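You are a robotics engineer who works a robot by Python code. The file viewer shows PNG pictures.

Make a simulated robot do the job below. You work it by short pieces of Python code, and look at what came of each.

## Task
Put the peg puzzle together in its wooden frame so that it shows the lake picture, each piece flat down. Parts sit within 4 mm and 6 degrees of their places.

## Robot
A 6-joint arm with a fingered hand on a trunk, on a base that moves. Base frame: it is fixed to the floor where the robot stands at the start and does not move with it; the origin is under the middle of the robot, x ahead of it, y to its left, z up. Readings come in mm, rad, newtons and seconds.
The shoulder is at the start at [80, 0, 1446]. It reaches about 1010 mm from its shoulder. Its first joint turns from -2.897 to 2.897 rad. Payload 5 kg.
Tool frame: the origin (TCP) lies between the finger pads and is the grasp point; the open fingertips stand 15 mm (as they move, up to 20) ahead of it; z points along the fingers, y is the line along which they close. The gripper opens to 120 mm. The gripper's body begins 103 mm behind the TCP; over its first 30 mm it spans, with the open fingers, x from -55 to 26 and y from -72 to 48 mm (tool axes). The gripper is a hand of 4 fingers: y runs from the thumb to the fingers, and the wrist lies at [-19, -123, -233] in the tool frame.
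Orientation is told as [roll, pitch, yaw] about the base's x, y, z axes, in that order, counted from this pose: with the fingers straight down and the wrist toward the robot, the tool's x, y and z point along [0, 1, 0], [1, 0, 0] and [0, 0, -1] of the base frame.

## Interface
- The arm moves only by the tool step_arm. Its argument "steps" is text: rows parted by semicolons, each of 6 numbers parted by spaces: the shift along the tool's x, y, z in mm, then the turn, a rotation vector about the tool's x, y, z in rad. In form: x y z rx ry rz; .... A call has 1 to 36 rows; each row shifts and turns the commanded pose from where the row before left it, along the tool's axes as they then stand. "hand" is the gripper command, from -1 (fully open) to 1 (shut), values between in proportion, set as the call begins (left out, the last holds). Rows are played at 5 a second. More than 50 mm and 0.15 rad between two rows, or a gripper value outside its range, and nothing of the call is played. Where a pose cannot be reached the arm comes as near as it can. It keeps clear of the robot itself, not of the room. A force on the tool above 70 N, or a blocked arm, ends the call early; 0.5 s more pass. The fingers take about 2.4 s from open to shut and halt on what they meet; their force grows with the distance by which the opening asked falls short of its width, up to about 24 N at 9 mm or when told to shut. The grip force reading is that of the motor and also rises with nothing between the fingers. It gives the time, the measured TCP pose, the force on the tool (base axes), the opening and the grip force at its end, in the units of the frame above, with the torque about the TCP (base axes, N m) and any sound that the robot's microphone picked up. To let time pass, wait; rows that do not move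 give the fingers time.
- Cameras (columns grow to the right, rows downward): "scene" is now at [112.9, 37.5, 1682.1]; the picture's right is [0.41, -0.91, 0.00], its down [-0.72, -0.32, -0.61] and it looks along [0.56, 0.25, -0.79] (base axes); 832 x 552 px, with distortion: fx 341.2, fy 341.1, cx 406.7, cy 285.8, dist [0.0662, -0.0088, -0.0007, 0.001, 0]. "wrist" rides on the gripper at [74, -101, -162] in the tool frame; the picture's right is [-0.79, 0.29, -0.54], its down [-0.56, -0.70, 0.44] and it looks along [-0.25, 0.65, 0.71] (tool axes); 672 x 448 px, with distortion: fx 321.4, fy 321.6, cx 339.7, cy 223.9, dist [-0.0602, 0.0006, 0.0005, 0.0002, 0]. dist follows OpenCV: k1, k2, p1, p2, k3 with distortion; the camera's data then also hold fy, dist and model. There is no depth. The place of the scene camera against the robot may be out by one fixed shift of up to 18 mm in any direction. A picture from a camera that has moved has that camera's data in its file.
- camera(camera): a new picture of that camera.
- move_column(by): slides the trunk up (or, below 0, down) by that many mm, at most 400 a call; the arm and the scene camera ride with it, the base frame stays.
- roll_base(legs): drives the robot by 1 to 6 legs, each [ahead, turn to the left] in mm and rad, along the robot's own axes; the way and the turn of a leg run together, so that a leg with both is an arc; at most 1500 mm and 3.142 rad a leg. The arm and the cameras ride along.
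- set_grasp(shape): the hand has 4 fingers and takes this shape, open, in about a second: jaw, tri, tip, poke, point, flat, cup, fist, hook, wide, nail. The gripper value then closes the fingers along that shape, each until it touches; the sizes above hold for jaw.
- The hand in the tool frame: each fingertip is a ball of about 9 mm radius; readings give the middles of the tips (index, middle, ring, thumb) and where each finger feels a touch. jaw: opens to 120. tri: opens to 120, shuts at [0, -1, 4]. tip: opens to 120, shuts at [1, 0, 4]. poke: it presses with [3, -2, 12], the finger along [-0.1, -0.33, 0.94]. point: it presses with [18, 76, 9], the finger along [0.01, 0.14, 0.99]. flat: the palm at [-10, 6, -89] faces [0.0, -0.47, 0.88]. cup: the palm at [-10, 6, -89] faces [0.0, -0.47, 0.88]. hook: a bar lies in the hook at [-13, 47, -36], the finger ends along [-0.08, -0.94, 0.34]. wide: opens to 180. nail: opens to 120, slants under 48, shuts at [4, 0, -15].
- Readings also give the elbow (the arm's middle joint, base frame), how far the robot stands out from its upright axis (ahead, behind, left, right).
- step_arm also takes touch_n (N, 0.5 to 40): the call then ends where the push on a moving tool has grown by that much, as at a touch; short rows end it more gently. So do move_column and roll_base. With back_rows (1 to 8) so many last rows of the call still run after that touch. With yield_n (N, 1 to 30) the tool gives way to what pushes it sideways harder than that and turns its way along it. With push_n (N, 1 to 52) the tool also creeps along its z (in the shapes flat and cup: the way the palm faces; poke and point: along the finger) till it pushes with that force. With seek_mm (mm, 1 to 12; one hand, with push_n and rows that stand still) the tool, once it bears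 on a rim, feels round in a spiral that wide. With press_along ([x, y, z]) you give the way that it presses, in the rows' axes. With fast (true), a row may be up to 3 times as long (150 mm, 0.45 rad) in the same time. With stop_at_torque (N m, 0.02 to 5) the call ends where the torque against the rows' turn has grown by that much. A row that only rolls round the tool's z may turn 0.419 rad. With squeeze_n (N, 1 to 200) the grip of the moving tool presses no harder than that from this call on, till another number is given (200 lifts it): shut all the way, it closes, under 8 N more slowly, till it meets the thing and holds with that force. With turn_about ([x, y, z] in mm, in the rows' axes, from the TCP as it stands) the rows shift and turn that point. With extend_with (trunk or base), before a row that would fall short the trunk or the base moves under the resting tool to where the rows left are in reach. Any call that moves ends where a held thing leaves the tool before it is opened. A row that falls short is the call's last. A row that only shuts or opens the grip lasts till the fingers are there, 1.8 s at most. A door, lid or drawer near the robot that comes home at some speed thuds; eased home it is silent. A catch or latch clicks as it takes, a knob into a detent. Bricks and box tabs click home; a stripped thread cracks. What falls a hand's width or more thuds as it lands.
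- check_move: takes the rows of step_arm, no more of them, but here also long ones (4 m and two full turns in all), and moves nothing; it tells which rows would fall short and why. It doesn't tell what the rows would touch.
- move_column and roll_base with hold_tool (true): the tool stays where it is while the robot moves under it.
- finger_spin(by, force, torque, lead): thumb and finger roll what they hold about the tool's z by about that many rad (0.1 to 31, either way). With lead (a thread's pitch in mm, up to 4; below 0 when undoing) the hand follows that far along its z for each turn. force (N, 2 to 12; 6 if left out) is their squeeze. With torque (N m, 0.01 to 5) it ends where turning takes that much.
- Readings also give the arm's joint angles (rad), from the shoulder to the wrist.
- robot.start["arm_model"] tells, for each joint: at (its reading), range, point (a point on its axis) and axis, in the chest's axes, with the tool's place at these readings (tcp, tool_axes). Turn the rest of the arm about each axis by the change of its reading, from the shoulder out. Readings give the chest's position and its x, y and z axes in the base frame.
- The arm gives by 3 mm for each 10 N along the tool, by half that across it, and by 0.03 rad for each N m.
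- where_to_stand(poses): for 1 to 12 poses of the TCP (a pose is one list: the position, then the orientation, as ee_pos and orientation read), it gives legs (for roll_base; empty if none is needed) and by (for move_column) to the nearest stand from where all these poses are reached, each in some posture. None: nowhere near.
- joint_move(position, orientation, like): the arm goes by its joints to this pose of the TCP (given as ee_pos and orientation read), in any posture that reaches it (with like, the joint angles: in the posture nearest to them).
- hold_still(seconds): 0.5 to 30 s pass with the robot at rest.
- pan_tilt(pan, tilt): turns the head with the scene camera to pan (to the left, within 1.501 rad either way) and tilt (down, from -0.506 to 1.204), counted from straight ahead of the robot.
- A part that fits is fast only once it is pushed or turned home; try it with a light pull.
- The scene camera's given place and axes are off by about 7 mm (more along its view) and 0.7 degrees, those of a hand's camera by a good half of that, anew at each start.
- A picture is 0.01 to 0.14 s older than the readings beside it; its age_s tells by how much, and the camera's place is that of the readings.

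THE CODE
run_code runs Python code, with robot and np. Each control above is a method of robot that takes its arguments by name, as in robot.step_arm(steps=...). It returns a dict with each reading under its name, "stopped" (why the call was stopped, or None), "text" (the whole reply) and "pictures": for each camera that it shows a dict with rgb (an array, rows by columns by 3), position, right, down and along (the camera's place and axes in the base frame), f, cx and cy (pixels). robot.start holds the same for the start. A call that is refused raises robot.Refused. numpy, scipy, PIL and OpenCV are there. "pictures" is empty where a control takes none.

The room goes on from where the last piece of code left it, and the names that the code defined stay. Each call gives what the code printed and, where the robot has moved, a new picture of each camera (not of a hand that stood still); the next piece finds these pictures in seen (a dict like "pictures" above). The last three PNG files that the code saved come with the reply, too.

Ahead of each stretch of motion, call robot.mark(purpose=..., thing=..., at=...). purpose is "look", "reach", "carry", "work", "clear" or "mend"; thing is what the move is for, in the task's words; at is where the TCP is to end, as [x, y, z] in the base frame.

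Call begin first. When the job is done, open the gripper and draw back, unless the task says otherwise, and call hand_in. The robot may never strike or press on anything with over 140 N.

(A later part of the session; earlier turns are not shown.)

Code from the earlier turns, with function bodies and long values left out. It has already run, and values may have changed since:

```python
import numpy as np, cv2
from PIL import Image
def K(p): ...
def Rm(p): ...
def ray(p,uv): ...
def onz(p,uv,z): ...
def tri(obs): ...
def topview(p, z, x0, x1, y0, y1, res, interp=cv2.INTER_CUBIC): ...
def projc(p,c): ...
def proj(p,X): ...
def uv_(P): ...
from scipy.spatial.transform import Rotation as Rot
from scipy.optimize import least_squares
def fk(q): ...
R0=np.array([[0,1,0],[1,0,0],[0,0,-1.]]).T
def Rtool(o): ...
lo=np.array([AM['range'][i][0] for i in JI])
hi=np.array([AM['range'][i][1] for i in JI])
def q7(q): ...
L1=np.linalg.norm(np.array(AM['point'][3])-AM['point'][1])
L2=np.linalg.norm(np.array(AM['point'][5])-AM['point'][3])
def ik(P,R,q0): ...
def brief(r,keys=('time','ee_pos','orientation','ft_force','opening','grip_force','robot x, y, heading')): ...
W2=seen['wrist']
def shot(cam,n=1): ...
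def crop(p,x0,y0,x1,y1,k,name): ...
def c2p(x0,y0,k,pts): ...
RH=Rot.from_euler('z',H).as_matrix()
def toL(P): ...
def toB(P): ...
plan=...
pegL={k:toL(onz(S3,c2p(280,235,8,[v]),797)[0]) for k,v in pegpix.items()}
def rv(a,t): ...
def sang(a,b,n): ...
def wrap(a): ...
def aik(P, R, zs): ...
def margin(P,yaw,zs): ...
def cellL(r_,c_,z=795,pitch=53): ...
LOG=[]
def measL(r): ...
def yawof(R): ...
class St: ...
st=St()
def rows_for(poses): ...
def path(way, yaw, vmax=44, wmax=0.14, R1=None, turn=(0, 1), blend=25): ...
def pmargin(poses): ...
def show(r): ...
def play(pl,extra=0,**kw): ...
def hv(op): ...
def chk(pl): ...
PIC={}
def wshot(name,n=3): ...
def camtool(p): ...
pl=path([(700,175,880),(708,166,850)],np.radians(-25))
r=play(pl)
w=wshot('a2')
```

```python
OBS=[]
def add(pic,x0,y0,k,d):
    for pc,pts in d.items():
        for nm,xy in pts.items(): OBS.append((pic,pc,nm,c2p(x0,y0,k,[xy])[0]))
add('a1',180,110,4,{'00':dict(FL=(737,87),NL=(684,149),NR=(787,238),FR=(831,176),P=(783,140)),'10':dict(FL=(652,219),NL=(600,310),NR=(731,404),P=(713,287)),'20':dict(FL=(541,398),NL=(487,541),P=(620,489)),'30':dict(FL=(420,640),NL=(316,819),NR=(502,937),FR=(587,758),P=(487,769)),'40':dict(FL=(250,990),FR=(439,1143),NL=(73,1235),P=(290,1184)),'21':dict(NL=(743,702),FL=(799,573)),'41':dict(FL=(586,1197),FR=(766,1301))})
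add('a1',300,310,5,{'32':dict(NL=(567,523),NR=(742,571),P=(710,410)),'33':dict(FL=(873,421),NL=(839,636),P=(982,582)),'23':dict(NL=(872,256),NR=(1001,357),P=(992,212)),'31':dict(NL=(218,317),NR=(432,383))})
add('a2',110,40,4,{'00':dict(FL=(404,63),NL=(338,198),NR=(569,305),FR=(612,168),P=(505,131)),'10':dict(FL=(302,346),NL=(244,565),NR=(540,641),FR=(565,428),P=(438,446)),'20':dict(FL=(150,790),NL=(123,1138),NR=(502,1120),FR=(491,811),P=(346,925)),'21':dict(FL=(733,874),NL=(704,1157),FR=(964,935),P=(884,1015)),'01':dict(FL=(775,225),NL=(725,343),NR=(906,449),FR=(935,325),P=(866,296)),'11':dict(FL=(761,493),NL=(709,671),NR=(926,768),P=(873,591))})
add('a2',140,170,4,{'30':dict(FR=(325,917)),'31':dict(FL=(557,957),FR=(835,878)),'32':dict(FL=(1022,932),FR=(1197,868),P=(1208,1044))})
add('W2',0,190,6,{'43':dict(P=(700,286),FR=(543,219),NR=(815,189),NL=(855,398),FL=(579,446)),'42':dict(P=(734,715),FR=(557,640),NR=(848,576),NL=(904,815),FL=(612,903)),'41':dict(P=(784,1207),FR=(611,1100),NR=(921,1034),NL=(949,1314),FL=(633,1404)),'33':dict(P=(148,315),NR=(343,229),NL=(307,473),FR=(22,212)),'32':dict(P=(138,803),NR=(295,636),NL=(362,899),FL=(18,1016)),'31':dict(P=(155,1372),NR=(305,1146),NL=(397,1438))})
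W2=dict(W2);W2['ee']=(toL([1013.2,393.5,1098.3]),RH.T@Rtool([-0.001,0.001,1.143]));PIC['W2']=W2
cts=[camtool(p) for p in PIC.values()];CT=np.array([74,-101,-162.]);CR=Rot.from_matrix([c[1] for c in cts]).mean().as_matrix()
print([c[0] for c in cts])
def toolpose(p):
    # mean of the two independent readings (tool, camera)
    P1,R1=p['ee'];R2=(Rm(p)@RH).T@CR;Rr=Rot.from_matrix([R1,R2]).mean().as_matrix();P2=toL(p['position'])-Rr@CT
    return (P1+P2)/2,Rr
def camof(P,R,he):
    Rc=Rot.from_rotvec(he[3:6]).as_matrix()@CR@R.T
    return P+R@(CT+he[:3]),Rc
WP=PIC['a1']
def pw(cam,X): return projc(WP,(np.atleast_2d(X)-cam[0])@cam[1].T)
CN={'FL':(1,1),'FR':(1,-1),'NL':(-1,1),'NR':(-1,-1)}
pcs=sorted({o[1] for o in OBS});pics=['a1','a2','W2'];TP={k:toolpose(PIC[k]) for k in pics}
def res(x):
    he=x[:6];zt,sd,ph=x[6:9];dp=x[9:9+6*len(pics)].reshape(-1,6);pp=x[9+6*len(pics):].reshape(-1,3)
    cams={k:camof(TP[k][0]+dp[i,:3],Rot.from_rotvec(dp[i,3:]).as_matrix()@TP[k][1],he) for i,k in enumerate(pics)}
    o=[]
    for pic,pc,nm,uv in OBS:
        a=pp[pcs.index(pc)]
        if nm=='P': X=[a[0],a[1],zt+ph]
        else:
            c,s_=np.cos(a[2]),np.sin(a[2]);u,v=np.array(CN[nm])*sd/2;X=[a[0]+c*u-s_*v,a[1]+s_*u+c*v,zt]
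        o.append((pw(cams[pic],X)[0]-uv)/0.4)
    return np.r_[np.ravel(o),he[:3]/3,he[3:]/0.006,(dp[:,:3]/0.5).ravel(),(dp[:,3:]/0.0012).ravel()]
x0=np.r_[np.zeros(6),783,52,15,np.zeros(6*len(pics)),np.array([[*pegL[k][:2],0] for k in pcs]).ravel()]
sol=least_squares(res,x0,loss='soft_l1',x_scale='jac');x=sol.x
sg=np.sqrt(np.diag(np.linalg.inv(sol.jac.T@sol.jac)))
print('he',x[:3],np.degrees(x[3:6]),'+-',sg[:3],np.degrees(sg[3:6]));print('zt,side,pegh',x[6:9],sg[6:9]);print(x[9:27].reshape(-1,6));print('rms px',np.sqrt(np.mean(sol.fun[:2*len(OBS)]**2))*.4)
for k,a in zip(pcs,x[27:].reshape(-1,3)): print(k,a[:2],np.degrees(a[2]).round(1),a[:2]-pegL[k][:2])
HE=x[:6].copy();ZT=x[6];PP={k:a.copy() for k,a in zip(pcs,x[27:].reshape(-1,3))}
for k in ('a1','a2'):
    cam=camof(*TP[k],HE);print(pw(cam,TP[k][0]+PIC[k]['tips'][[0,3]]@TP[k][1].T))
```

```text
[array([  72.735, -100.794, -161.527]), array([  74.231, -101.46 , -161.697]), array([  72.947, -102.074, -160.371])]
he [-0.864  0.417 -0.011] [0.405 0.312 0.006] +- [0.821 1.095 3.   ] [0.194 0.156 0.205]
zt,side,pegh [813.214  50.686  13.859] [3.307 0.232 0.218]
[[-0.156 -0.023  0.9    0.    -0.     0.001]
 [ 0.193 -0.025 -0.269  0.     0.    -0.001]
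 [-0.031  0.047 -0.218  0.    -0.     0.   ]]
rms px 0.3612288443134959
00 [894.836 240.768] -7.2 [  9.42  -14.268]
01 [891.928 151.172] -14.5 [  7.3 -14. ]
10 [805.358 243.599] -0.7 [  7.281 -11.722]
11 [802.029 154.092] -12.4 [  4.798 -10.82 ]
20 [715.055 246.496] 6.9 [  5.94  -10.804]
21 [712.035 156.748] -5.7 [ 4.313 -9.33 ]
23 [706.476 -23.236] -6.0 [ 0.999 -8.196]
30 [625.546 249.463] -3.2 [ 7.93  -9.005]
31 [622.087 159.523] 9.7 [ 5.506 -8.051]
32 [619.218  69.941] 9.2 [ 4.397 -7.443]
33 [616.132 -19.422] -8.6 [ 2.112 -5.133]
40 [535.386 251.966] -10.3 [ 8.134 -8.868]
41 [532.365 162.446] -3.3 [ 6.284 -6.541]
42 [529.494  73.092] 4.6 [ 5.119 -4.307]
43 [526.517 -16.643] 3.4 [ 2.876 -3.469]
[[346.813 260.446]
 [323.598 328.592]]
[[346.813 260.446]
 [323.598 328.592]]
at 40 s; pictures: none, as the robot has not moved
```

```python
def overlay(p,box,k,name,polys=(),pts=(),ret=False):
    x0,y0,x1,y1=box
    im=np.array(Image.fromarray(p['rgb'][y0:y1,x0:x1]).resize(((x1-x0)*k,(y1-y0)*k),Image.BICUBIC))
    f=lambda q:((np.array(q)-[x0,y0]+.5)*k-.5)
    for q,col in polys: cv2.polylines(im,[(f(q)*16).round().astype(np.int32)],False,col,1,cv2.LINE_AA,4)
    for q,col in pts:
        for a in np.atleast_2d(q): cv2.circle(im,tuple((f(a)*16).round().astype(int).tolist()),32,col,-1,cv2.LINE_AA,4)
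    if ret: return im
    Image.fromarray(im).save(name)
def ballring(cam,c,r_=9):
    d=c-cam[0];d/=np.linalg.norm(d);a=np.cross(d,[0,0,1.]);a/=np.linalg.norm(a);b=np.cross(d,a);t=np.linspace(0,2*np.pi,40)[:,None]
    return pw(cam,c+r_*(np.cos(t)*a+np.sin(t)*b))
cam=camof(*TP['a2'],HE);tips=TP['a2'][0]+PIC['a2']['tips'][[0,3]]@TP['a2'][1].T
overlay(PIC['a2'],(275,225,395,355),9,'a.png',[(ballring(cam,t),(255,0,0)) for t in tips])
```

```text
at 40 s; pictures: a.png
```

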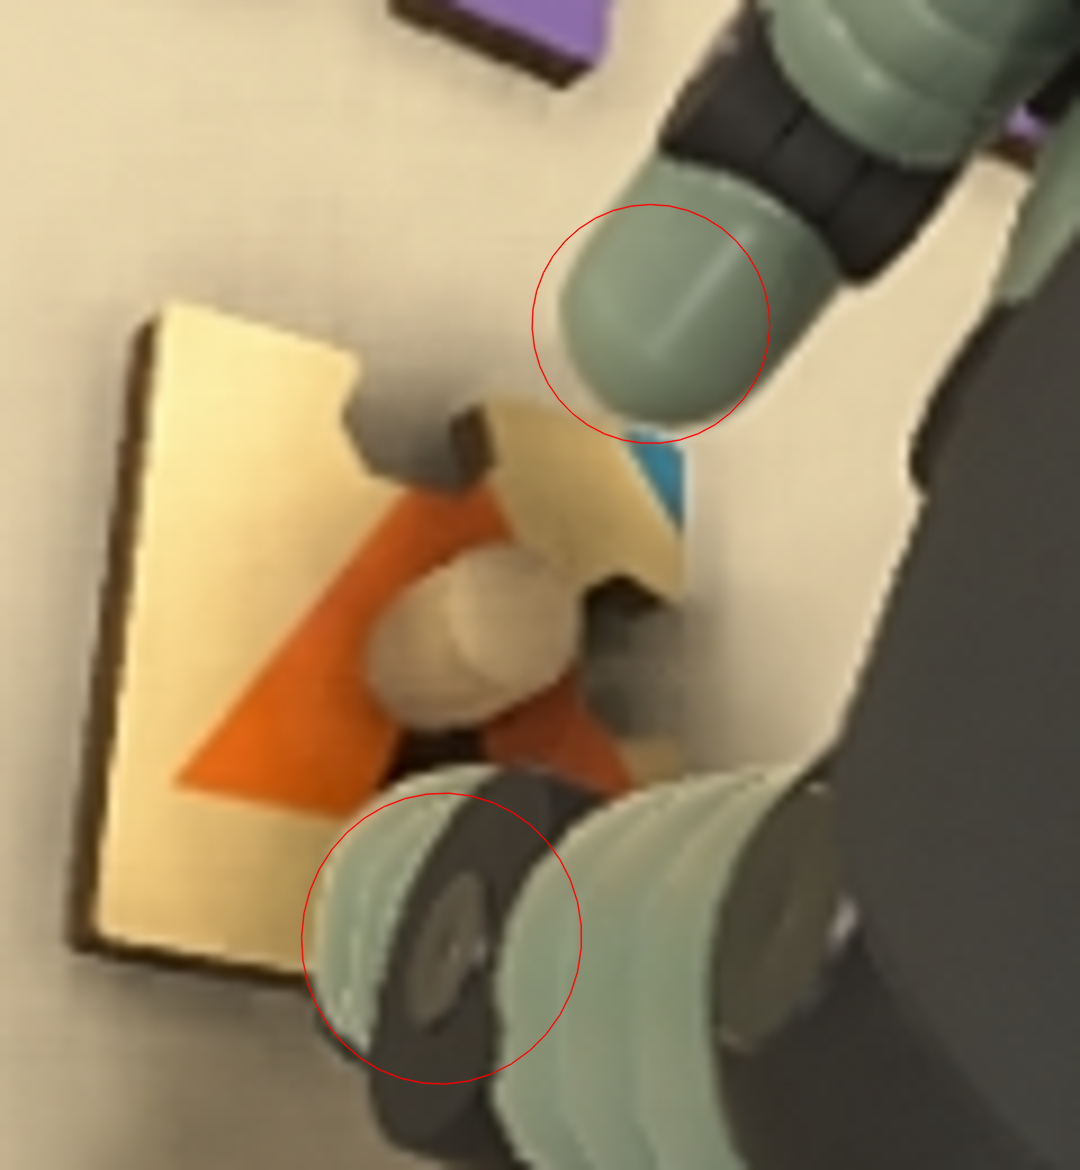

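```python
tipuv=c2p(275,225,9,[(672,310),(460,915)])
res0=res
def res(x):
    cam=camof(np.zeros(3),np.eye(3),x[:6])
    return np.r_[res0(x),((pw(cam,PIC['a2']['tips'][[0,3]])-tipuv)/1.2).ravel()]
sol=least_squares(res,x,loss='soft_l1',x_scale='jac');x=sol.x
sg=np.sqrt(np.diag(np.linalg.inv(sol.jac.T@sol.jac)))
print('he',x[:3],np.degrees(x[3:6]),'+-',sg[:3],np.degrees(sg[3:6]));print('zt,side,pegh',x[6:9],sg[6:9]);print(sol.fun[-4:])
HE=x[:6].copy();ZT=x[6];PP={k:a.copy() for k,a in zip(pcs,x[27:].reshape(-1,3))};print(PP['21'],TP['a2'][0],st.P)
def rect(p,cam,z,cx,cy,half,res_,ang=0):
    g=np.arange(half,-half,-res_)-res_/2;A,B=np.meshgrid(g,g,indexing='ij');c,s_=np.cos(ang),np.sin(ang)
    X=np.c_[(cx+c*A-s_*B).ravel(),(cy+s_*A+c*B).ravel(),np.full(A.size,z)]
    uv=pw(cam,X).astype('f');return cv2.remap(p['rgb'],uv[:,0].reshape(A.shape),uv[:,1].reshape(A.shape),cv2.INTER_CUBIC)
ims=[]
for pic,pc in [('a2','20'),('a1','30'),('a2','10'),('W2','43'),('W2','42'),('W2','41')]:
    i=pics.index(pic);dp=x[9+6*i:15+6*i];cam=camof(TP[pic][0]+dp[:3],Rot.from_rotvec(dp[3:]).as_matrix()@TP[pic][1],HE)
    im=rect(PIC[pic],cam,ZT,*PP[pc][:2],40,1/6,PP[pc][2]).copy()
    for t in range(0,481,60): cv2.line(im,(t,0),(t,6),(0,0,0));cv2.line(im,(0,t),(6,t),(0,0,0))
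    ims.append(im)
Image.fromarray(np.vstack([np.hstack(ims[:3]),np.hstack(ims[3:])])).save('a.png')
```

```text
he [-0.982 -0.014  2.561] [0.362 0.295 0.019] +- [0.647 1.015 1.142] [0.186 0.136 0.175]
zt,side,pegh [810.986  50.643  13.84 ] [1.72  0.216 0.214]
[-0.307 -0.204  0.109  0.806]
[711.706 156.911  -0.099] [706.819 164.97  850.827] [708. 166. 850.]
at 40 s; pictures: a.png
```

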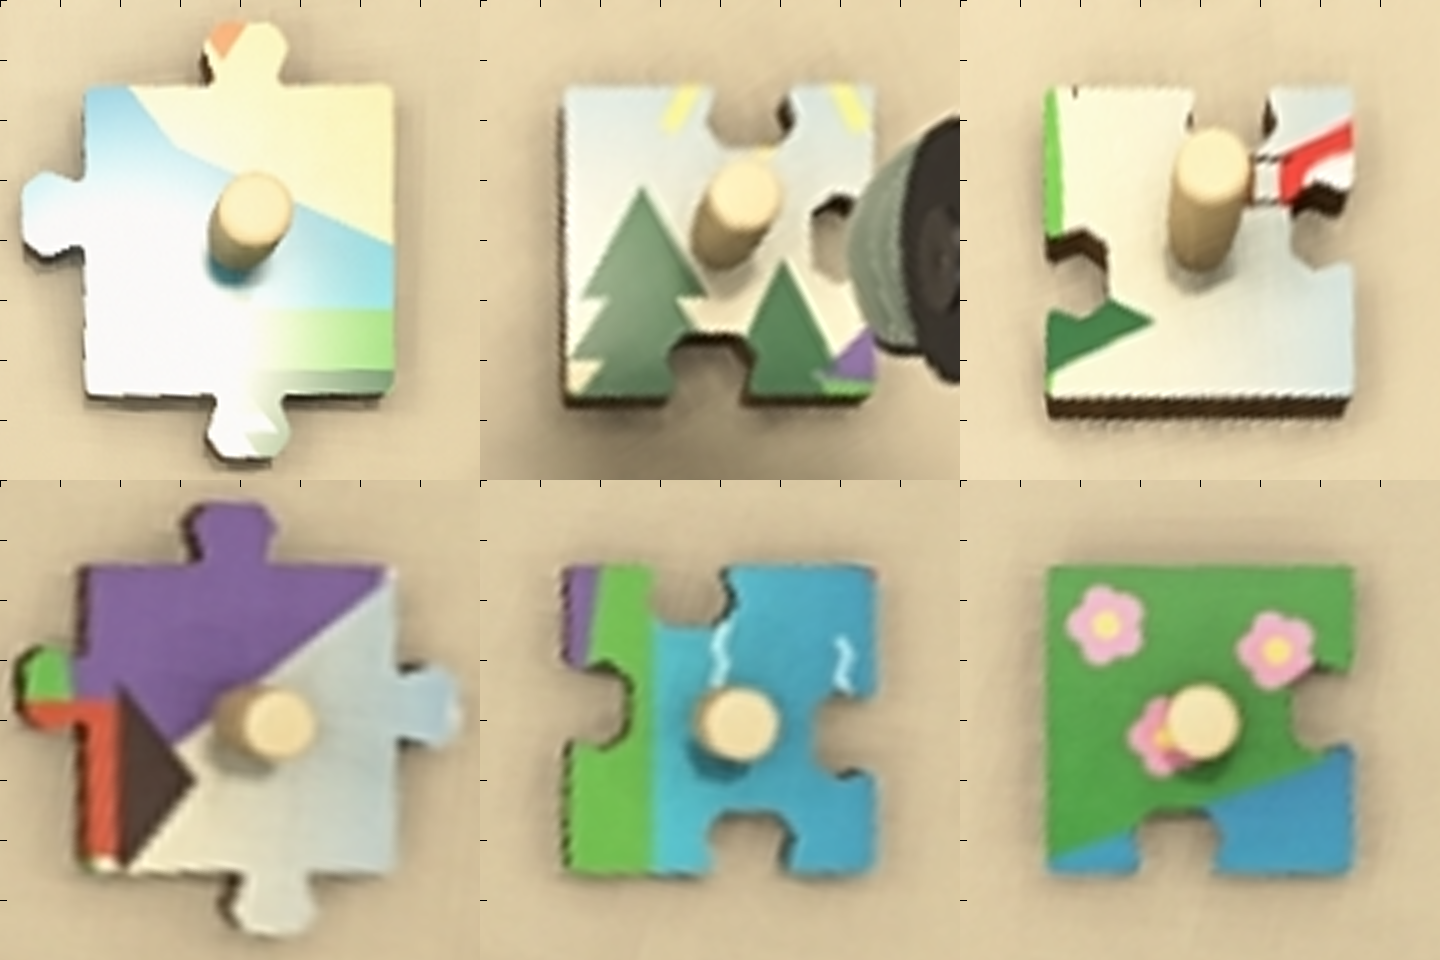

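```python
robot.mark(purpose="reach",thing="tent piece",at=toB([712,157,826]).tolist())
tg=np.array([712.2,157.2,829.0])
pl=path([(tg[0],tg[1],843),tg],np.radians(-25),vmax=12,blend=6)
r=play(pl,hand=hv(25));print(r['fingertips'])
w=wshot('a3')
cam=camof(*toolpose(w),HE)
def circ(c,r_,z,n=30):
    t=np.linspace(0,2*np.pi,n);return np.c_[c[0]+r_*np.cos(t),c[1]+r_*np.sin(t),np.full(n,z)]
def sq(a,z,h=25.65):
    c,s_=np.cos(a[2]),np.sin(a[2]);q=np.array([(1,1),(1,-1),(-1,-1),(-1,1),(1,1)])*h
    return np.c_[a[0]+c*q[:,0]-s_*q[:,1],a[1]+s_*q[:,0]+c*q[:,1],np.full(5,z)]
overlay(w,(250,215,420,365),7,'a.png',[(pw(cam,circ(PP['21'],6,ZT+13.9)),(255,0,0)),(pw(cam,sq(PP['21'],ZT)),(0,0,255))])
```

```text
t=40.9 stop=None L=[713.2 155.4 828.5] rpy=[  0.06   0.   -24.71] d=[ 1.  -1.8 -0.5] dyaw=0.29 F=[-0.4 -0.1  0.3] open=23.8 grip=0.0 zs=1347.2
   > joints allow a turn about the tool's z of: [1.222, -2.269]
[[1.2, 21.4, 4.9], [-10.4, -3.2, -55.7], [-32.6, -9.4, -65.4], [0.3, -22.2, 4.1]]
at 41 s; pictures: scene, wrist, a.png
```

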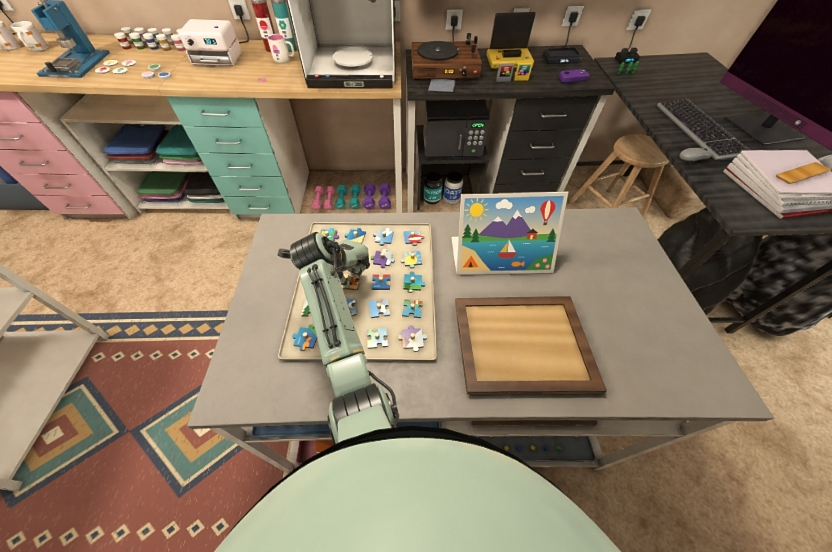

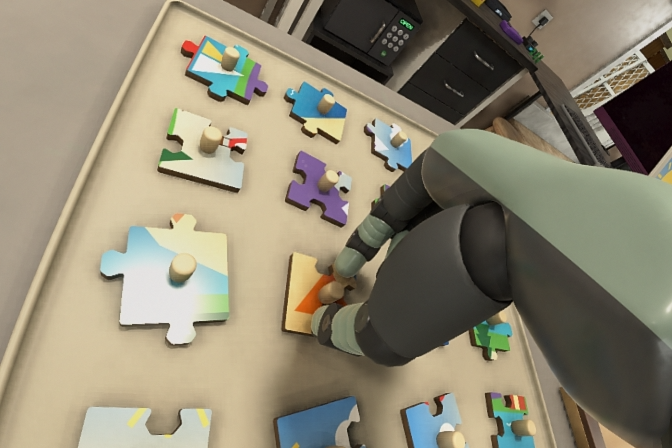

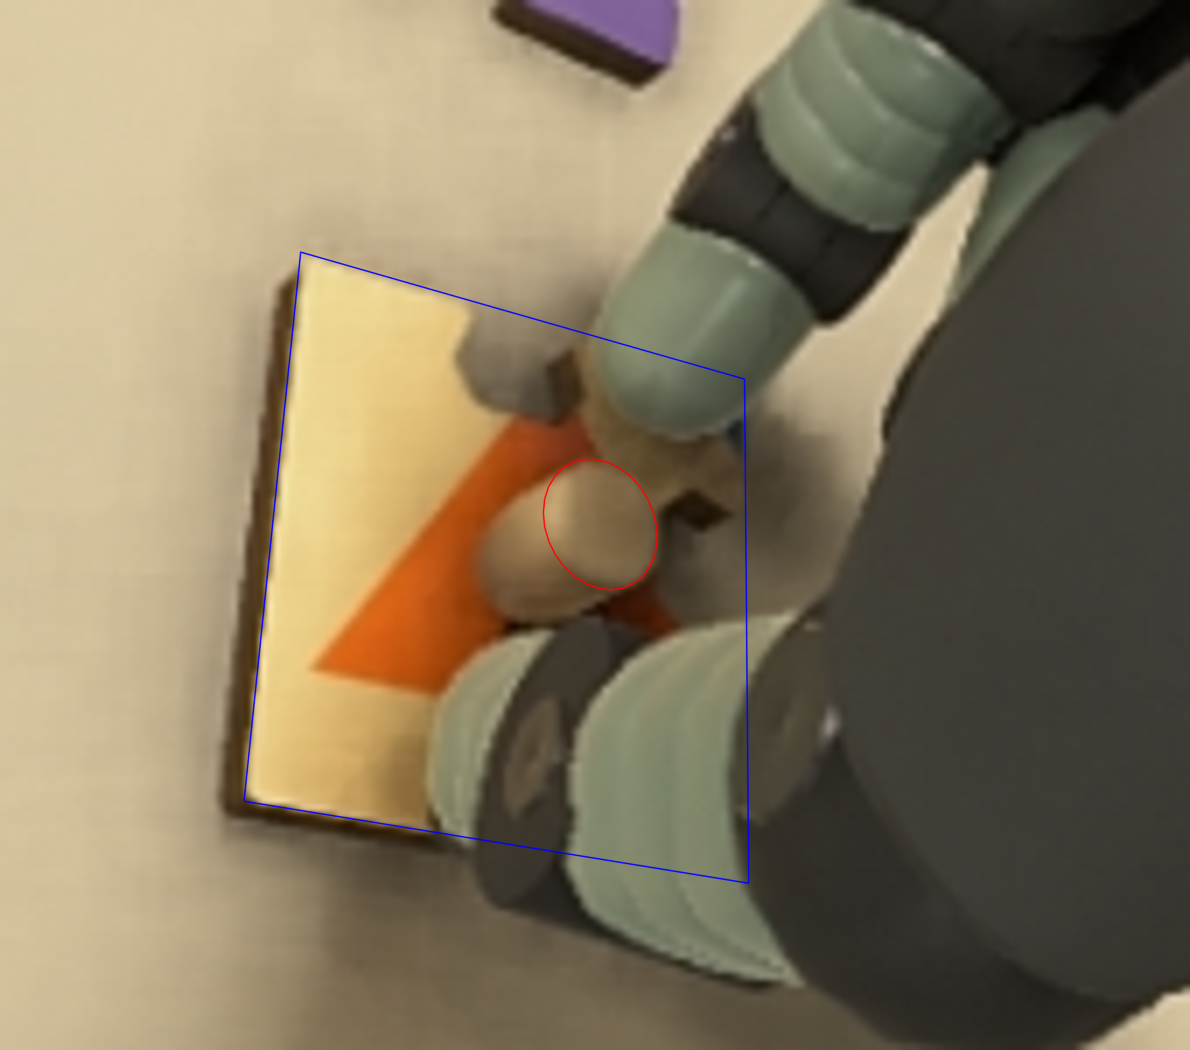

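```python
Pm,Rr=toolpose(w);print(Pm,toL(w['position']))
tg=st.P+np.r_[PP['21'][:2]-Pm[:2],0]*0.8
poses=[(tg+[0,0,-1.5-0.6*i],st.R) for i in range(12)]
r=robot.step_arm(steps=rows_for(poses),touch_n=1.5);print(r['text']);show(r)
```

```text
[711.594 155.006 829.469] [649.475 264.02  992.6  ]
time: 42.5
ee_pos: [746.1, 297.5, 825.8]
orientation: [0.001, 0.0, 3.027]
ft_force: [-0.2, 0.4, 0.4]
moment: [0.01, 0.03, 0.03]
opening: 26.5
grip_force: 0.0
shape: tip
fingertips: [[1.2, 21.4, 4.9], [-10.4, -3.2, -55.7], [-32.6, -9.4, -65.4], [-0.3, -22.2, 2.9]]
joint angles: [-0.356, 0.445, 0.0, 1.422, -0.447, -1.4, 0.761]
elbow: [1135.1, 509.6, 997.4]
joints allow a turn about the tool's z of: [1.222, -2.269]
trunk travel left (down, up): [-627.0, 213.0]
robot x, y, heading: [1376.8, 665.6, -2.825]
stands out: [767.0, 296.0, 338.0, 338.0]
chest position: [1373.4, 667.7, 1347.2]
chest axes: [[-0.9495, -0.3138, 0.0], [0.3138, -0.9495, -0.0001], [0.0, -0.0001, 1.0]]
head pan, tilt: [-0.002, 0.949]
stopped in row 5: the force on the tool changed by as much as was asked; the commanded pose now lies on the row's line, as far along as the tool got
t=42.5 stop=stopped in row 5: the force on the tool changed by as much as was asked; the commanded pose now lies on the row's line, as far along as the tool got L=[712.3 157.3 825.8] rpy=[  0.06   0.   -24.71] d=[ 0.1  0.1 -3.2] dyaw=0.29 F=[ 0.1 -0.4  0.4] open=26.5 grip=0.0 zs=1347.2
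   > joints allow a turn about the tool's z of: [1.222, -2.269]
   > stopped in row 5: the force on the tool changed by as much as was asked; the commanded pose now lies on the row's line, as far along as the tool got
at 43 s; pictures: scene, wrist
```

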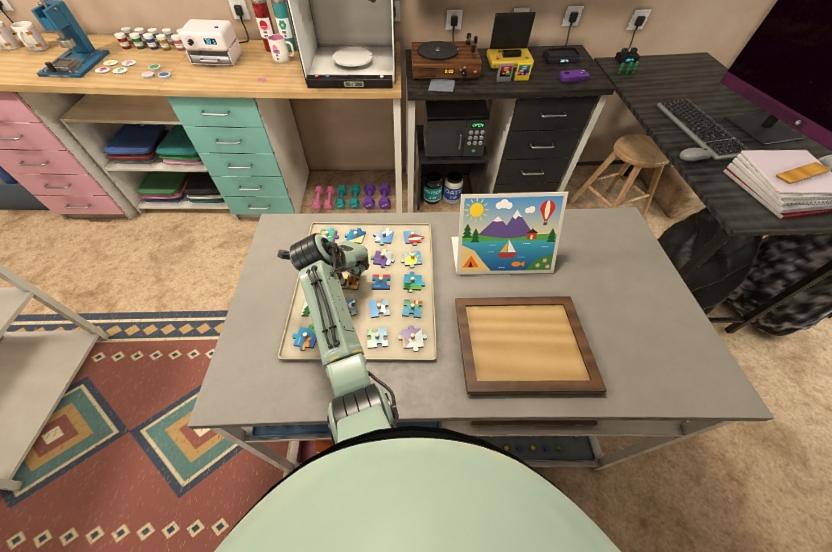

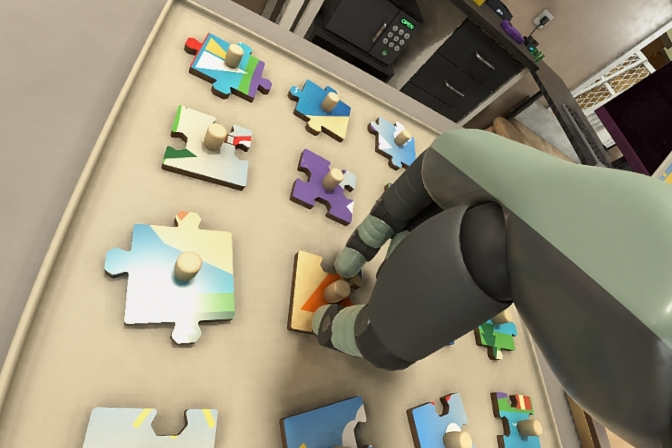

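```python
st.P=np.array([tg[0],tg[1],825.8]);w=wshot('a4');print(toolpose(w)[0])
pl=path([st.P+[0,0,0.6]],st.yaw)
r=play(pl,extra=3,hand=1.0,squeeze_n=12);print(r['text'])
w=wshot('a5');print(toolpose(w)[0])
cam=camof(*toolpose(w),HE)
overlay(w,(250,215,420,365),7,'a.png',[(pw(cam,circ(PP['21'],6,ZT+13.9)),(255,0,0)),(pw(cam,sq(PP['21'],ZT)),(0,0,255))])
```

```text
[712.189 156.438 827.081]
t=44.8 stop=None L=[711.  158.2 826.7] rpy=[  0.06   0.   -24.71] d=[-1.3 -0.5  0.3] dyaw=0.29 F=[-0.3 -0.6  0.7] open=8.5 grip=11.9 zs=1347.2
   > mean force: [-0.01, -0.01, -0.02]
   > touch: [[0.6, 4.0, 4.2], -, -, [-1.2, -7.0, 2.8]]
   > joints allow a turn about the tool's z of: [1.222, -2.269]
time: 44.8
ee_pos: [747.6, 297.0, 826.7]
orientation: [0.001, 0.0, 3.027]
ft_force: [0.1, 0.7, 0.7]
mean force: [-0.01, -0.01, -0.02]
moment: [0.01, -0.02, -0.03]
opening: 8.5
grip_force: 11.9
shape: tip
fingertips: [[2.5, 10.2, 5.1], [-10.8, -4.2, -66.9], [-33.3, -7.1, -75.4], [-0.2, -13.0, 3.4]]
touch: [[0.6, 4.0, 4.2], -, -, [-1.2, -7.0, 2.8]]
joint angles: [-0.356, 0.445, 0.0, 1.424, -0.447, -1.401, 0.761]
elbow: [1135.1, 509.6, 997.4]
joints allow a turn about the tool's z of: [1.222, -2.269]
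trunk travel left (down, up): [-627.0, 213.0]
robot x, y, heading: [1376.8, 665.6, -2.825]
stands out: [765.0, 296.0, 338.0, 338.0]
chest position: [1373.3, 667.6, 1347.2]
chest axes: [[-0.9495, -0.3138, -0.0001], [0.3138, -0.9495, -0.0001], [0.0, -0.0001, 1.0]]
head pan, tilt: [-0.002, 0.949]
[711.685 158.279 826.361]
at 45 s; pictures: scene, wrist, a.png
```

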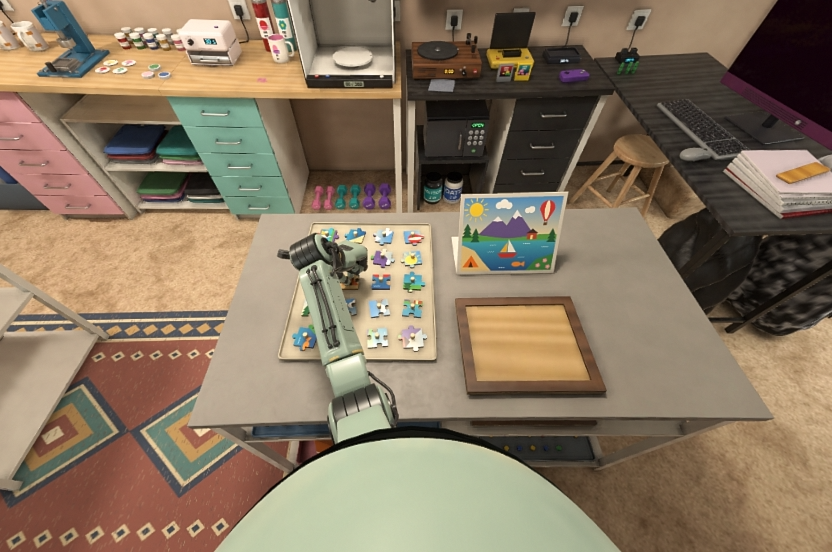

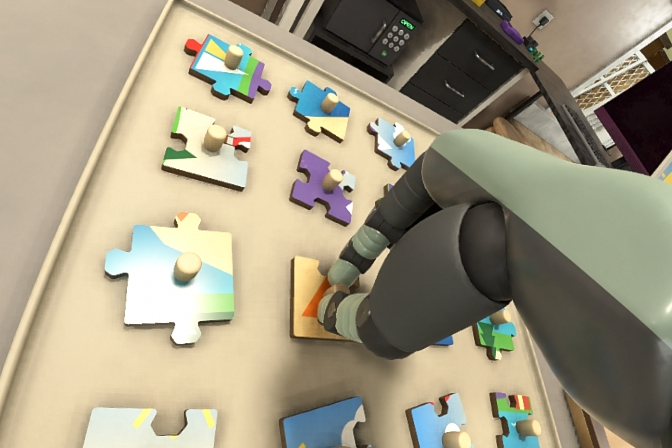

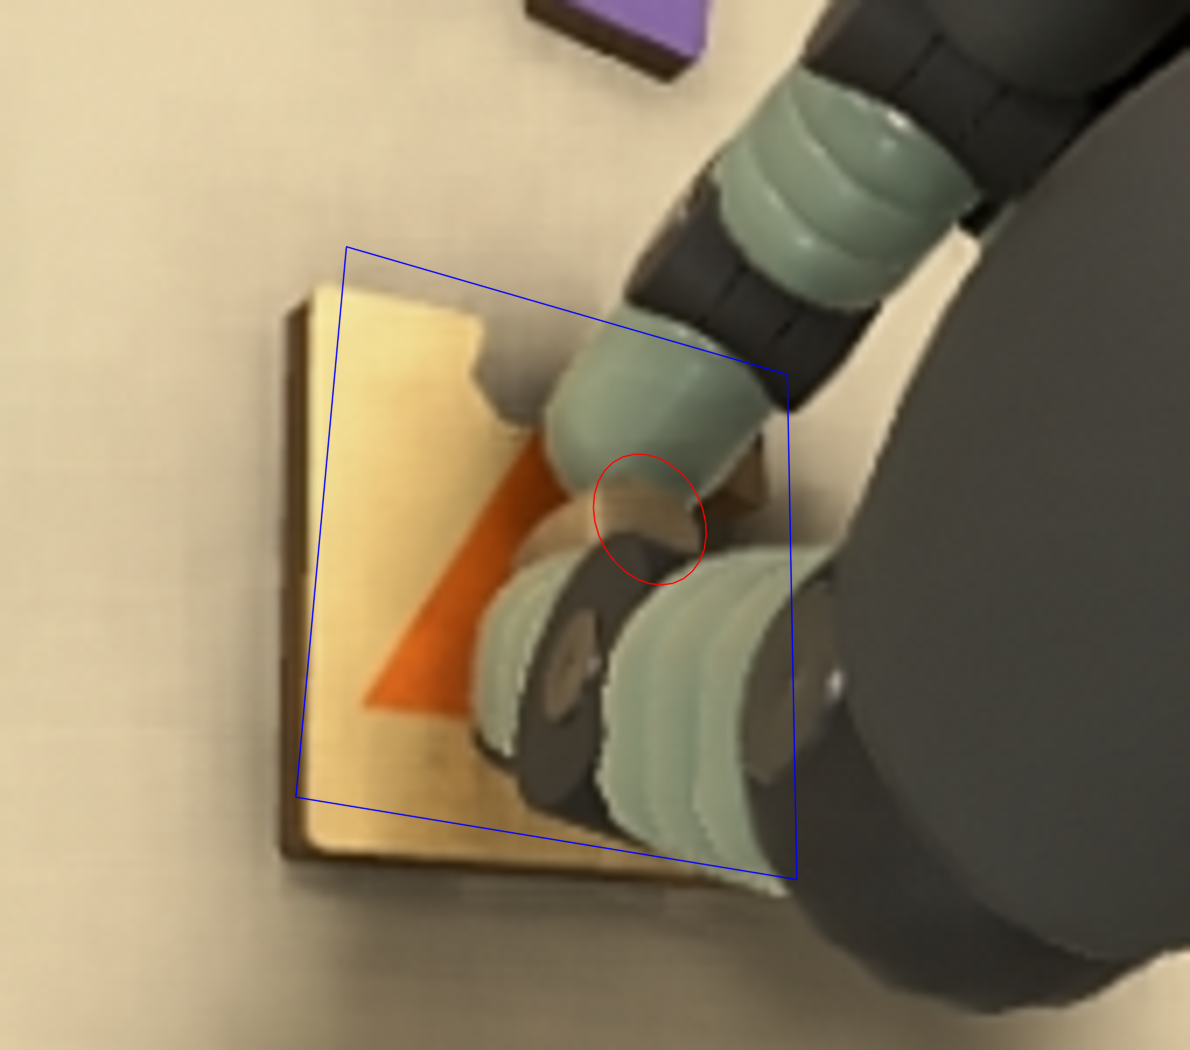

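```python
from scipy.special import ndtr
HS=25.65;THK=5.5;PEGH=13.9;PITCH=52.0
TABP=[(5.6,0),(5.6,1.2),(7.0,6.6),(4.6,10.5)];SOCP=[(6.4,0),(6.4,1.7),(7.7,6.7),(5.0,10.6)]
RC={k:v[:2] for k,v in plan.items()};KEY={v:k for k,v in RC.items()}
FIDS=[('H',r_,c_) for r_ in range(3) for c_ in range(5)]+[('V',r_,c_) for r_ in range(4) for c_ in range(4)]
PAR={'he':HE.copy(),'zt':np.array([811.2]),'off':np.zeros(len(FIDS)),'sh':np.zeros(3)}
def edges_of(k):
    r_,c_=RC[k]
    return [((1,0),(0,1),('H',r_-1,c_) if r_>0 else None,(r_-1,c_)),((0,1),(1,0),('V',r_,c_-1) if c_>0 else None,(r_,c_-1)),((-1,0),(0,1),('H',r_,c_) if r_<3 else None,(r_+1,c_)),((0,-1),(1,0),('V',r_,c_) if c_<4 else None,(r_,c_+1))]
def edge_poly(k,e,off=None):
    n,t,f,_=edges_of(k)[e];n=np.array(n,float);t=np.array(t,float);tab=sum(RC[k])%2==0
    if f is None: q=[(-HS,0),(HS,0)]
    else:
        o=PAR['off'][FIDS.index(f)] if off is None else off;F=TABP if tab else SOCP;sg=1 if tab else -1
        q=[(-HS,0)]+[(o-a,sg*b) for a,b in F]+[(o+a,sg*b) for a,b in F[::-1]]+[(HS,0)]
    q=np.array(q);return q[:,:1]*t+(HS+q[:,1:])*n,n,t,f
def poly_of(k):
    out=[]
    for e in range(4):
        q,n,t,f=edge_poly(k,e);out.append(q if n[0]*t[1]-n[1]*t[0]>0 else q[::-1])
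    return np.vstack(out)
def samples(k,edges=range(4),off=None,step=1.2):
    P=[];N=[];F=[];T=[];E=[];S=[]
    for e in edges:
        q,n,t,f=edge_poly(k,e,off);sg=np.sign(n[0]*t[1]-n[1]*t[0])
        for i in range(len(q)-1):
            d=q[i+1]-q[i];l=np.linalg.norm(d)
            if l<3: continue
            d/=l;m=1.8 if l>10 else 1.1;nn=sg*np.array([d[1],-d[0]])
            for a in np.linspace(m,l-m,max(2,int((l-2*m)/step)+1)):
                feat=f is not None and 0<i<len(q)-2;fi=FIDS.index(f) if feat else -1
                o=(PAR['off'][fi] if off is None else off) if feat else 0
                P.append(q[i]+a*d-o*t);N.append(nn);F.append(fi);T.append(t*feat);E.append(e);S.append(0 if not feat else (1 if sum(RC[k])%2==0 else 2))
    return dict(p=np.array(P),n=np.array(N),f=np.array(F),t=np.array(T),e=np.array(E),s=np.array(S))
def loc(sm,off=None):
    o=PAR['off'][sm['f']] if off is None else np.full(len(sm['f']),off)
    return np.c_[sm['p']+sm['t']*o[:,None]+sm['n']*PAR['sh'][sm['s']][:,None],np.zeros(len(o))]
def sub(sm,m): return {a:b[m] for a,b in sm.items()}
def Rz(a): c,s_=np.cos(a),np.sin(a);return np.array([[c,-s_,0],[s_,c,0],[0,0,1.]])
def rvm(v): return cv2.Rodrigues(np.array(v,float))[0]
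def tpose(pic):
    P,R=PIC[pic]['tp'];d=PAR['c'+pic];return P+d[:3],rvm(d[3:])@R
def cam_(pic):
    P,R=tpose(pic);he=PAR['he'];return P+R@(CT+he[:3]),rvm(he[3:])@CR@R.T
def opose(ob,pic=None):
    a=PAR[ob]
    if ob[0]=='t': return np.array([a[0],a[1],PAR['zt'][0]]),Rz(a[2])       # lying in the tray
    if ob[0]=='f': return np.array([a[0],a[1],PAR['fz'][1]]),Rz(a[2])       # lying in the frame
    if ob[0]=='h':                                                          # held: level tool axes (ahead,left,up)
        P,R=tpose(pic);Rl=R@R0.T;return P+Rl@a[:3],Rl@rvm([a[3],a[4],0])@Rz(a[5])
def profile(img,uv,n,w,rng,sig=0.62):
    N=len(uv);t=np.arange(-rng-3.5,rng+4+max(w.max(),0),0.5)
    xy=(uv[:,None,:]+n[:,None,:]*t[None,:,None]).astype('f')
    I=cv2.remap(img,xy[...,0],xy[...,1],cv2.INTER_CUBIC,borderMode=cv2.BORDER_REPLICATE).astype(float);D=np.array([56,41,26.])
    def ev(s_,sw):
        u=t[None]-s_[:,None];uw=t[None]-sw[:,None];Wn=np.clip(uw+2.75,0,1)*np.clip(w[:,None]+2.75-uw,0,1)
        a=ndtr(-u/sig);b=ndtr((u-w[:,None])/sig);B=np.stack([a,b,1-a-b],-1)
        G=np.einsum('nt,nti,ntj->nij',Wn,B,B)+np.diag([1e-6,1e-6,.6]);h=np.einsum('nt,nti,ntc->nic',Wn,B,I);h[:,2]+=.6*D
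        c=np.linalg.solve(G,h);rs=(Wn[...,None]*(I-B@c)**2).sum((1,2))+.6*((c[:,2]-D)**2).sum(1)
        mu=(Wn[...,None]*I).sum(1)/Wn.sum(1)[:,None];return rs,(Wn[...,None]*(I-mu[:,None])**2).sum((1,2)),c
    ss=np.arange(-rng,rng+.01,.5);sc=[]
    for s_ in ss:
        v=np.full(N,s_);rs,tot,_=ev(v,v);sc.append(tot-2.5*rs)
    sc=np.array(sc);s0=ss[sc.argmax(0)]
    if rng==0: return sc[0],ev(s0,s0)
    ds=np.arange(-.75,.76,.25);rr=np.array([ev(s0+d,s0)[0] for d in ds]);i=np.clip(rr.argmin(0),1,len(ds)-2);j=np.arange(N)
    a,b,c=rr[i-1,j],rr[i,j],rr[i+1,j];cur=np.maximum(a-2*b+c,1e-6)
    s1=s0+ds[i]+np.clip(.5*(a-c)/cur,-1,1)*.25
    sd=np.sqrt(.22**2+(b+200)/(cur/.0625/2)/3)
    ok=(sc.max(0)>400)&(np.abs(s1)<rng+.3)&(sd<.9)
    return s1,sd,ok
def imgeo(cam,X,Nn,up,thk):
    uv=pw(cam,X);tg=pw(cam,X+np.cross(up,Nn)*.5)-uv;n=np.c_[tg[:,1],-tg[:,0]];n/=np.linalg.norm(n,axis=1,keepdims=True)
    n*=np.sign(((pw(cam,X+Nn*.5)-uv)*n).sum(1))[:,None]
    w=((pw(cam,X-up*np.reshape(thk,(-1,1)))-uv)*n).sum(1);return uv,n,np.maximum(w,0)
HANDPOLY=np.array([(672,178),(640,173),(590,169),(550,158),(510,138),(470,127),(440,130),(425,148),(398,175),(383,192),(370,207),(360,224),(348,240),(336,256),(337,269),(350,276),(356,300),(322,308),(309,320),(309,340),(318,355),(345,364),(366,370),(388,380),(412,376),(440,358),(470,338),(511,307),(530,335),(560,385),(600,425),(635,448),(672,448)])
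HAND25=np.array([(345,244),(332,262),(334,274),(345,281),(352,300),(322,302),(309,315),(310,336),(322,348),(380,367),(400,250)])
HANDC=np.array([(380,198),(352,232),(338,256),(326,268),(326,284),(321,292),(315,304),(315,322),(324,334),(362,346),(380,360),(400,361),(440,345),(420,200)])
def handmask(p):
    m=np.zeros((448,672),np.uint8);op=p['tips'][0,1]-p['tips'][3,1]
    if p['tips'][0,1]>50:
        cv2.fillPoly(m,[HANDPOLY.astype(np.int32),np.array([(400,160),(340,200),(370,290),(275,400),(280,448),(400,380)],np.int32)],1)
    elif op>47: cv2.fillPoly(m,[HANDPOLY.astype(np.int32)],1)
    else:
        body=np.vstack([HANDPOLY[:10],[(372,290),(366,350)],HANDPOLY[23:]]);cv2.fillPoly(m,[body.astype(np.int32)],1)
        cv2.fillPoly(m,[(HAND25 if op>34 else HANDC).astype(np.int32)],1)
        if op>34: cv2.fillPoly(m,[np.array([(372,205),(345,244),(400,250)],np.int32)],1)
    return m
def infront(cam,X):
    c=(np.atleast_2d(X)-cam[0])@cam[1].T;return (c[:,2]>20)&(np.hypot(c[:,0],c[:,1])<1.5*c[:,2])
def occl(pic):
    p=PIC[pic];cam=cam_(pic);m=handmask(p);hm=np.zeros_like(m)
    for ob in p['obs']:
        if ob=='F': continue
        P,R=opose(ob,pic);X=np.vstack([circ((0,0),6.2,0,16),circ((0,0),6.2,PEGH,16)])@R.T+P
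        if infront(cam,X).all(): cv2.fillConvexPoly(m,cv2.convexHull(pw(cam,X).round().astype(np.int32)),1)
        if ob[0]=='h':
            q=poly_of(ob[1:3])
            for z in (0,-THK/2,-THK): cv2.fillPoly(hm,[pw(cam,np.c_[q,np.full(len(q),z)]@R.T+P).round().astype(np.int32)],1)
    m[:2]=1;m[-2:]=1;m[:,:2]=1;m[:,-2:]=1
    return m,hm
def clear(m,uv,n,w,mg=2.5):
    ok=np.ones(len(uv),bool)
    for t in (-mg,0*w,w,w+mg):
        q=(uv+n*np.reshape(t,(-1,1))).round().astype(int);ins=(q[:,0]>=0)&(q[:,0]<672)&(q[:,1]>=0)&(q[:,1]<448)
        ok&=ins&(m[np.clip(q[:,1],0,447),np.clip(q[:,0],0,671)]==0)
    return ok
for k in plan:
    a=PP.get(k,np.r_[pegL[k][:2]+[2+.012*(pegL[k][1]+15)+.008*(pegL[k][0]-520),-4-.016*(pegL[k][1]+15)-.017*(pegL[k][0]-520)],0])
    PAR['t'+k]=np.array([a[0],a[1],a[2]-np.radians(plan[k][2])])
PAR['t21b']=PAR['t21']+[-2,1,.09]
def reg(pic,obs):
    p=PIC[pic];p['tp']=toolpose(p);PAR['c'+pic]=np.zeros(6);p['obs']=list(obs);p['f32']=p['rgb'].astype('f')
PIC['W2']['tips']=np.array([[8,68,4],[0,0,0],[0,0,0],[0,-68,2.]])
for k in ('W2','a1','a2','a3','a4','a5'): reg(k,[('t'+q if not(q=='21' and k=='a5') else 't21b') for q in plan])
for i,k in enumerate(pics): PAR['c'+k]=x[9+6*i:15+6*i].copy()
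# tab offsets by search
def offsearch(piclist):
    offs=np.arange(-7,7.1,.5);S=np.zeros((len(FIDS),len(offs)));cnt=np.zeros(len(FIDS))
    for pic in piclist:
        cam=cam_(pic);m,hm=occl(pic)
        for ob in PIC[pic]['obs']:
            if ob[0]!='t' or ob[1:3] not in KNOWN: continue
            P,R=opose(ob,pic)
            if not infront(cam,P)[0]: continue
            for e,(_,_,f,_) in enumerate(edges_of(ob[1:3])):
                if f is None: continue
                sm=samples(ob[1:3],[e],0.,2.0);X=np.vstack([loc(sm,o) for o in [0]]);ns=None;allX=[];allN=[];idx=[]
                for j,o in enumerate(offs):
                    sm=samples(ob[1:3],[e],o,2.5);sm=sub(sm,sm['f']>=0);allX.append(loc(sm,o));allN.append(sm['n']);idx+=[j]*len(sm['n'])
                X=np.vstack(allX)@R.T+P;Nn=np.c_[np.vstack(allN),np.zeros(len(X))]@R.T;idx=np.array(idx)
                uv,n,w=imgeo(cam,X,Nn,R[:,2],THK);ok=clear(m,uv,n,w,1)
                if ok.mean()<.9: continue
                sc,(rs,tot,_)=profile(PIC[pic]['f32'],uv,n,w,0);v=np.clip((tot-rs)/(tot+1500),0,1)
                S[FIDS.index(f)]+=np.bincount(idx,v)/np.bincount(idx);cnt[FIDS.index(f)]+=1
    return offs,S,cnt
KNOWN=set(PP)
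offs,S,cnt=offsearch(['W2','a1','a2'])
for i,f in enumerate(FIDS):
    if cnt[i]: PAR['off'][i]=offs[S[i].argmax()]
    print(f,cnt[i],PAR['off'][i],round(S[i].max()/max(cnt[i],1),2),end=' | ')
def draw(pic,box,k,name='a.png',ret=False,extra=()):
    cam=cam_(pic);pl=list(extra)
    for ob in PIC[pic]['obs']:
        if ob=='F':
            for q in frame_polys(): pl.append((pw(cam,q[infront(cam,q)]),(0,255,255)))
            continue
        P,R=opose(ob,pic);q=poly_of(ob[1:3]);X=np.c_[q,np.zeros(len(q))]@R.T+P
        if infront(cam,X).all():
            col=(255,0,255) if ob[0]=='h' else (255,0,0);pl.append((pw(cam,X),col));pl.append((pw(cam,circ((0,0),6,PEGH)@R.T+P),col))
    pts=[(g['uv'],(0,255,0)) for g in GR.get(pic,[])] if SHOWPTS else []
    return overlay(PIC[pic],box,k,name,[a for a in pl if len(a[0])>1],pts,ret)
GR={};SHOWPTS=False
draw('a2',(60,20,560,448),3)
```

```text
('H', 0, 0) 2.0 -5.0 0.89 | ('H', 0, 1) 1.0 -5.5 0.93 | ('H', 0, 2) 1.0 3.5 0.83 | ('H', 0, 3) 2.0 2.5 0.83 | ('H', 0, 4) 2.0 2.0 0.9 | ('H', 1, 0) 3.0 1.5 0.86 | ('H', 1, 1) 1.0 -3.0 0.78 | ('H', 1, 2) 3.0 -1.5 0.85 | ('H', 1, 3) 4.0 5.0 0.8 | ('H', 1, 4) 4.0 -6.0 0.87 | ('H', 2, 0) 3.0 1.0 0.77 | ('H', 2, 1) 2.0 2.5 0.79 | ('H', 2, 2) 2.0 1.5 0.92 | ('H', 2, 3) 2.0 0.5 0.83 | ('H', 2, 4) 1.0 -3.5 0.69 | ('V', 0, 0) 1.0 -5.5 0.88 | ('V', 0, 1) 1.0 5.5 0.91 | ('V', 0, 2) 2.0 -2.0 0.9 | ('V', 0, 3) 2.0 -3.0 0.9 | ('V', 1, 0) 0.0 0.0 0.0 | ('V', 1, 1) 0.0 0.0 0.0 | ('V', 1, 2) 2.0 -1.0 0.85 | ('V', 1, 3) 1.0 5.5 0.82 | ('V', 2, 0) 3.0 -4.5 0.87 | ('V', 2, 1) 2.0 5.0 0.72 | ('V', 2, 2) 5.0 0.5 0.87 | ('V', 2, 3) 2.0 4.5 0.8 | ('V', 3, 0) 1.0 4.5 0.85 | ('V', 3, 1) 1.0 -1.0 0.79 | ('V', 3, 2) 0.0 0.0 0.0 | ('V', 3, 3) 2.0 -2.0 0.68 |
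at 45 s; pictures: a.png
```

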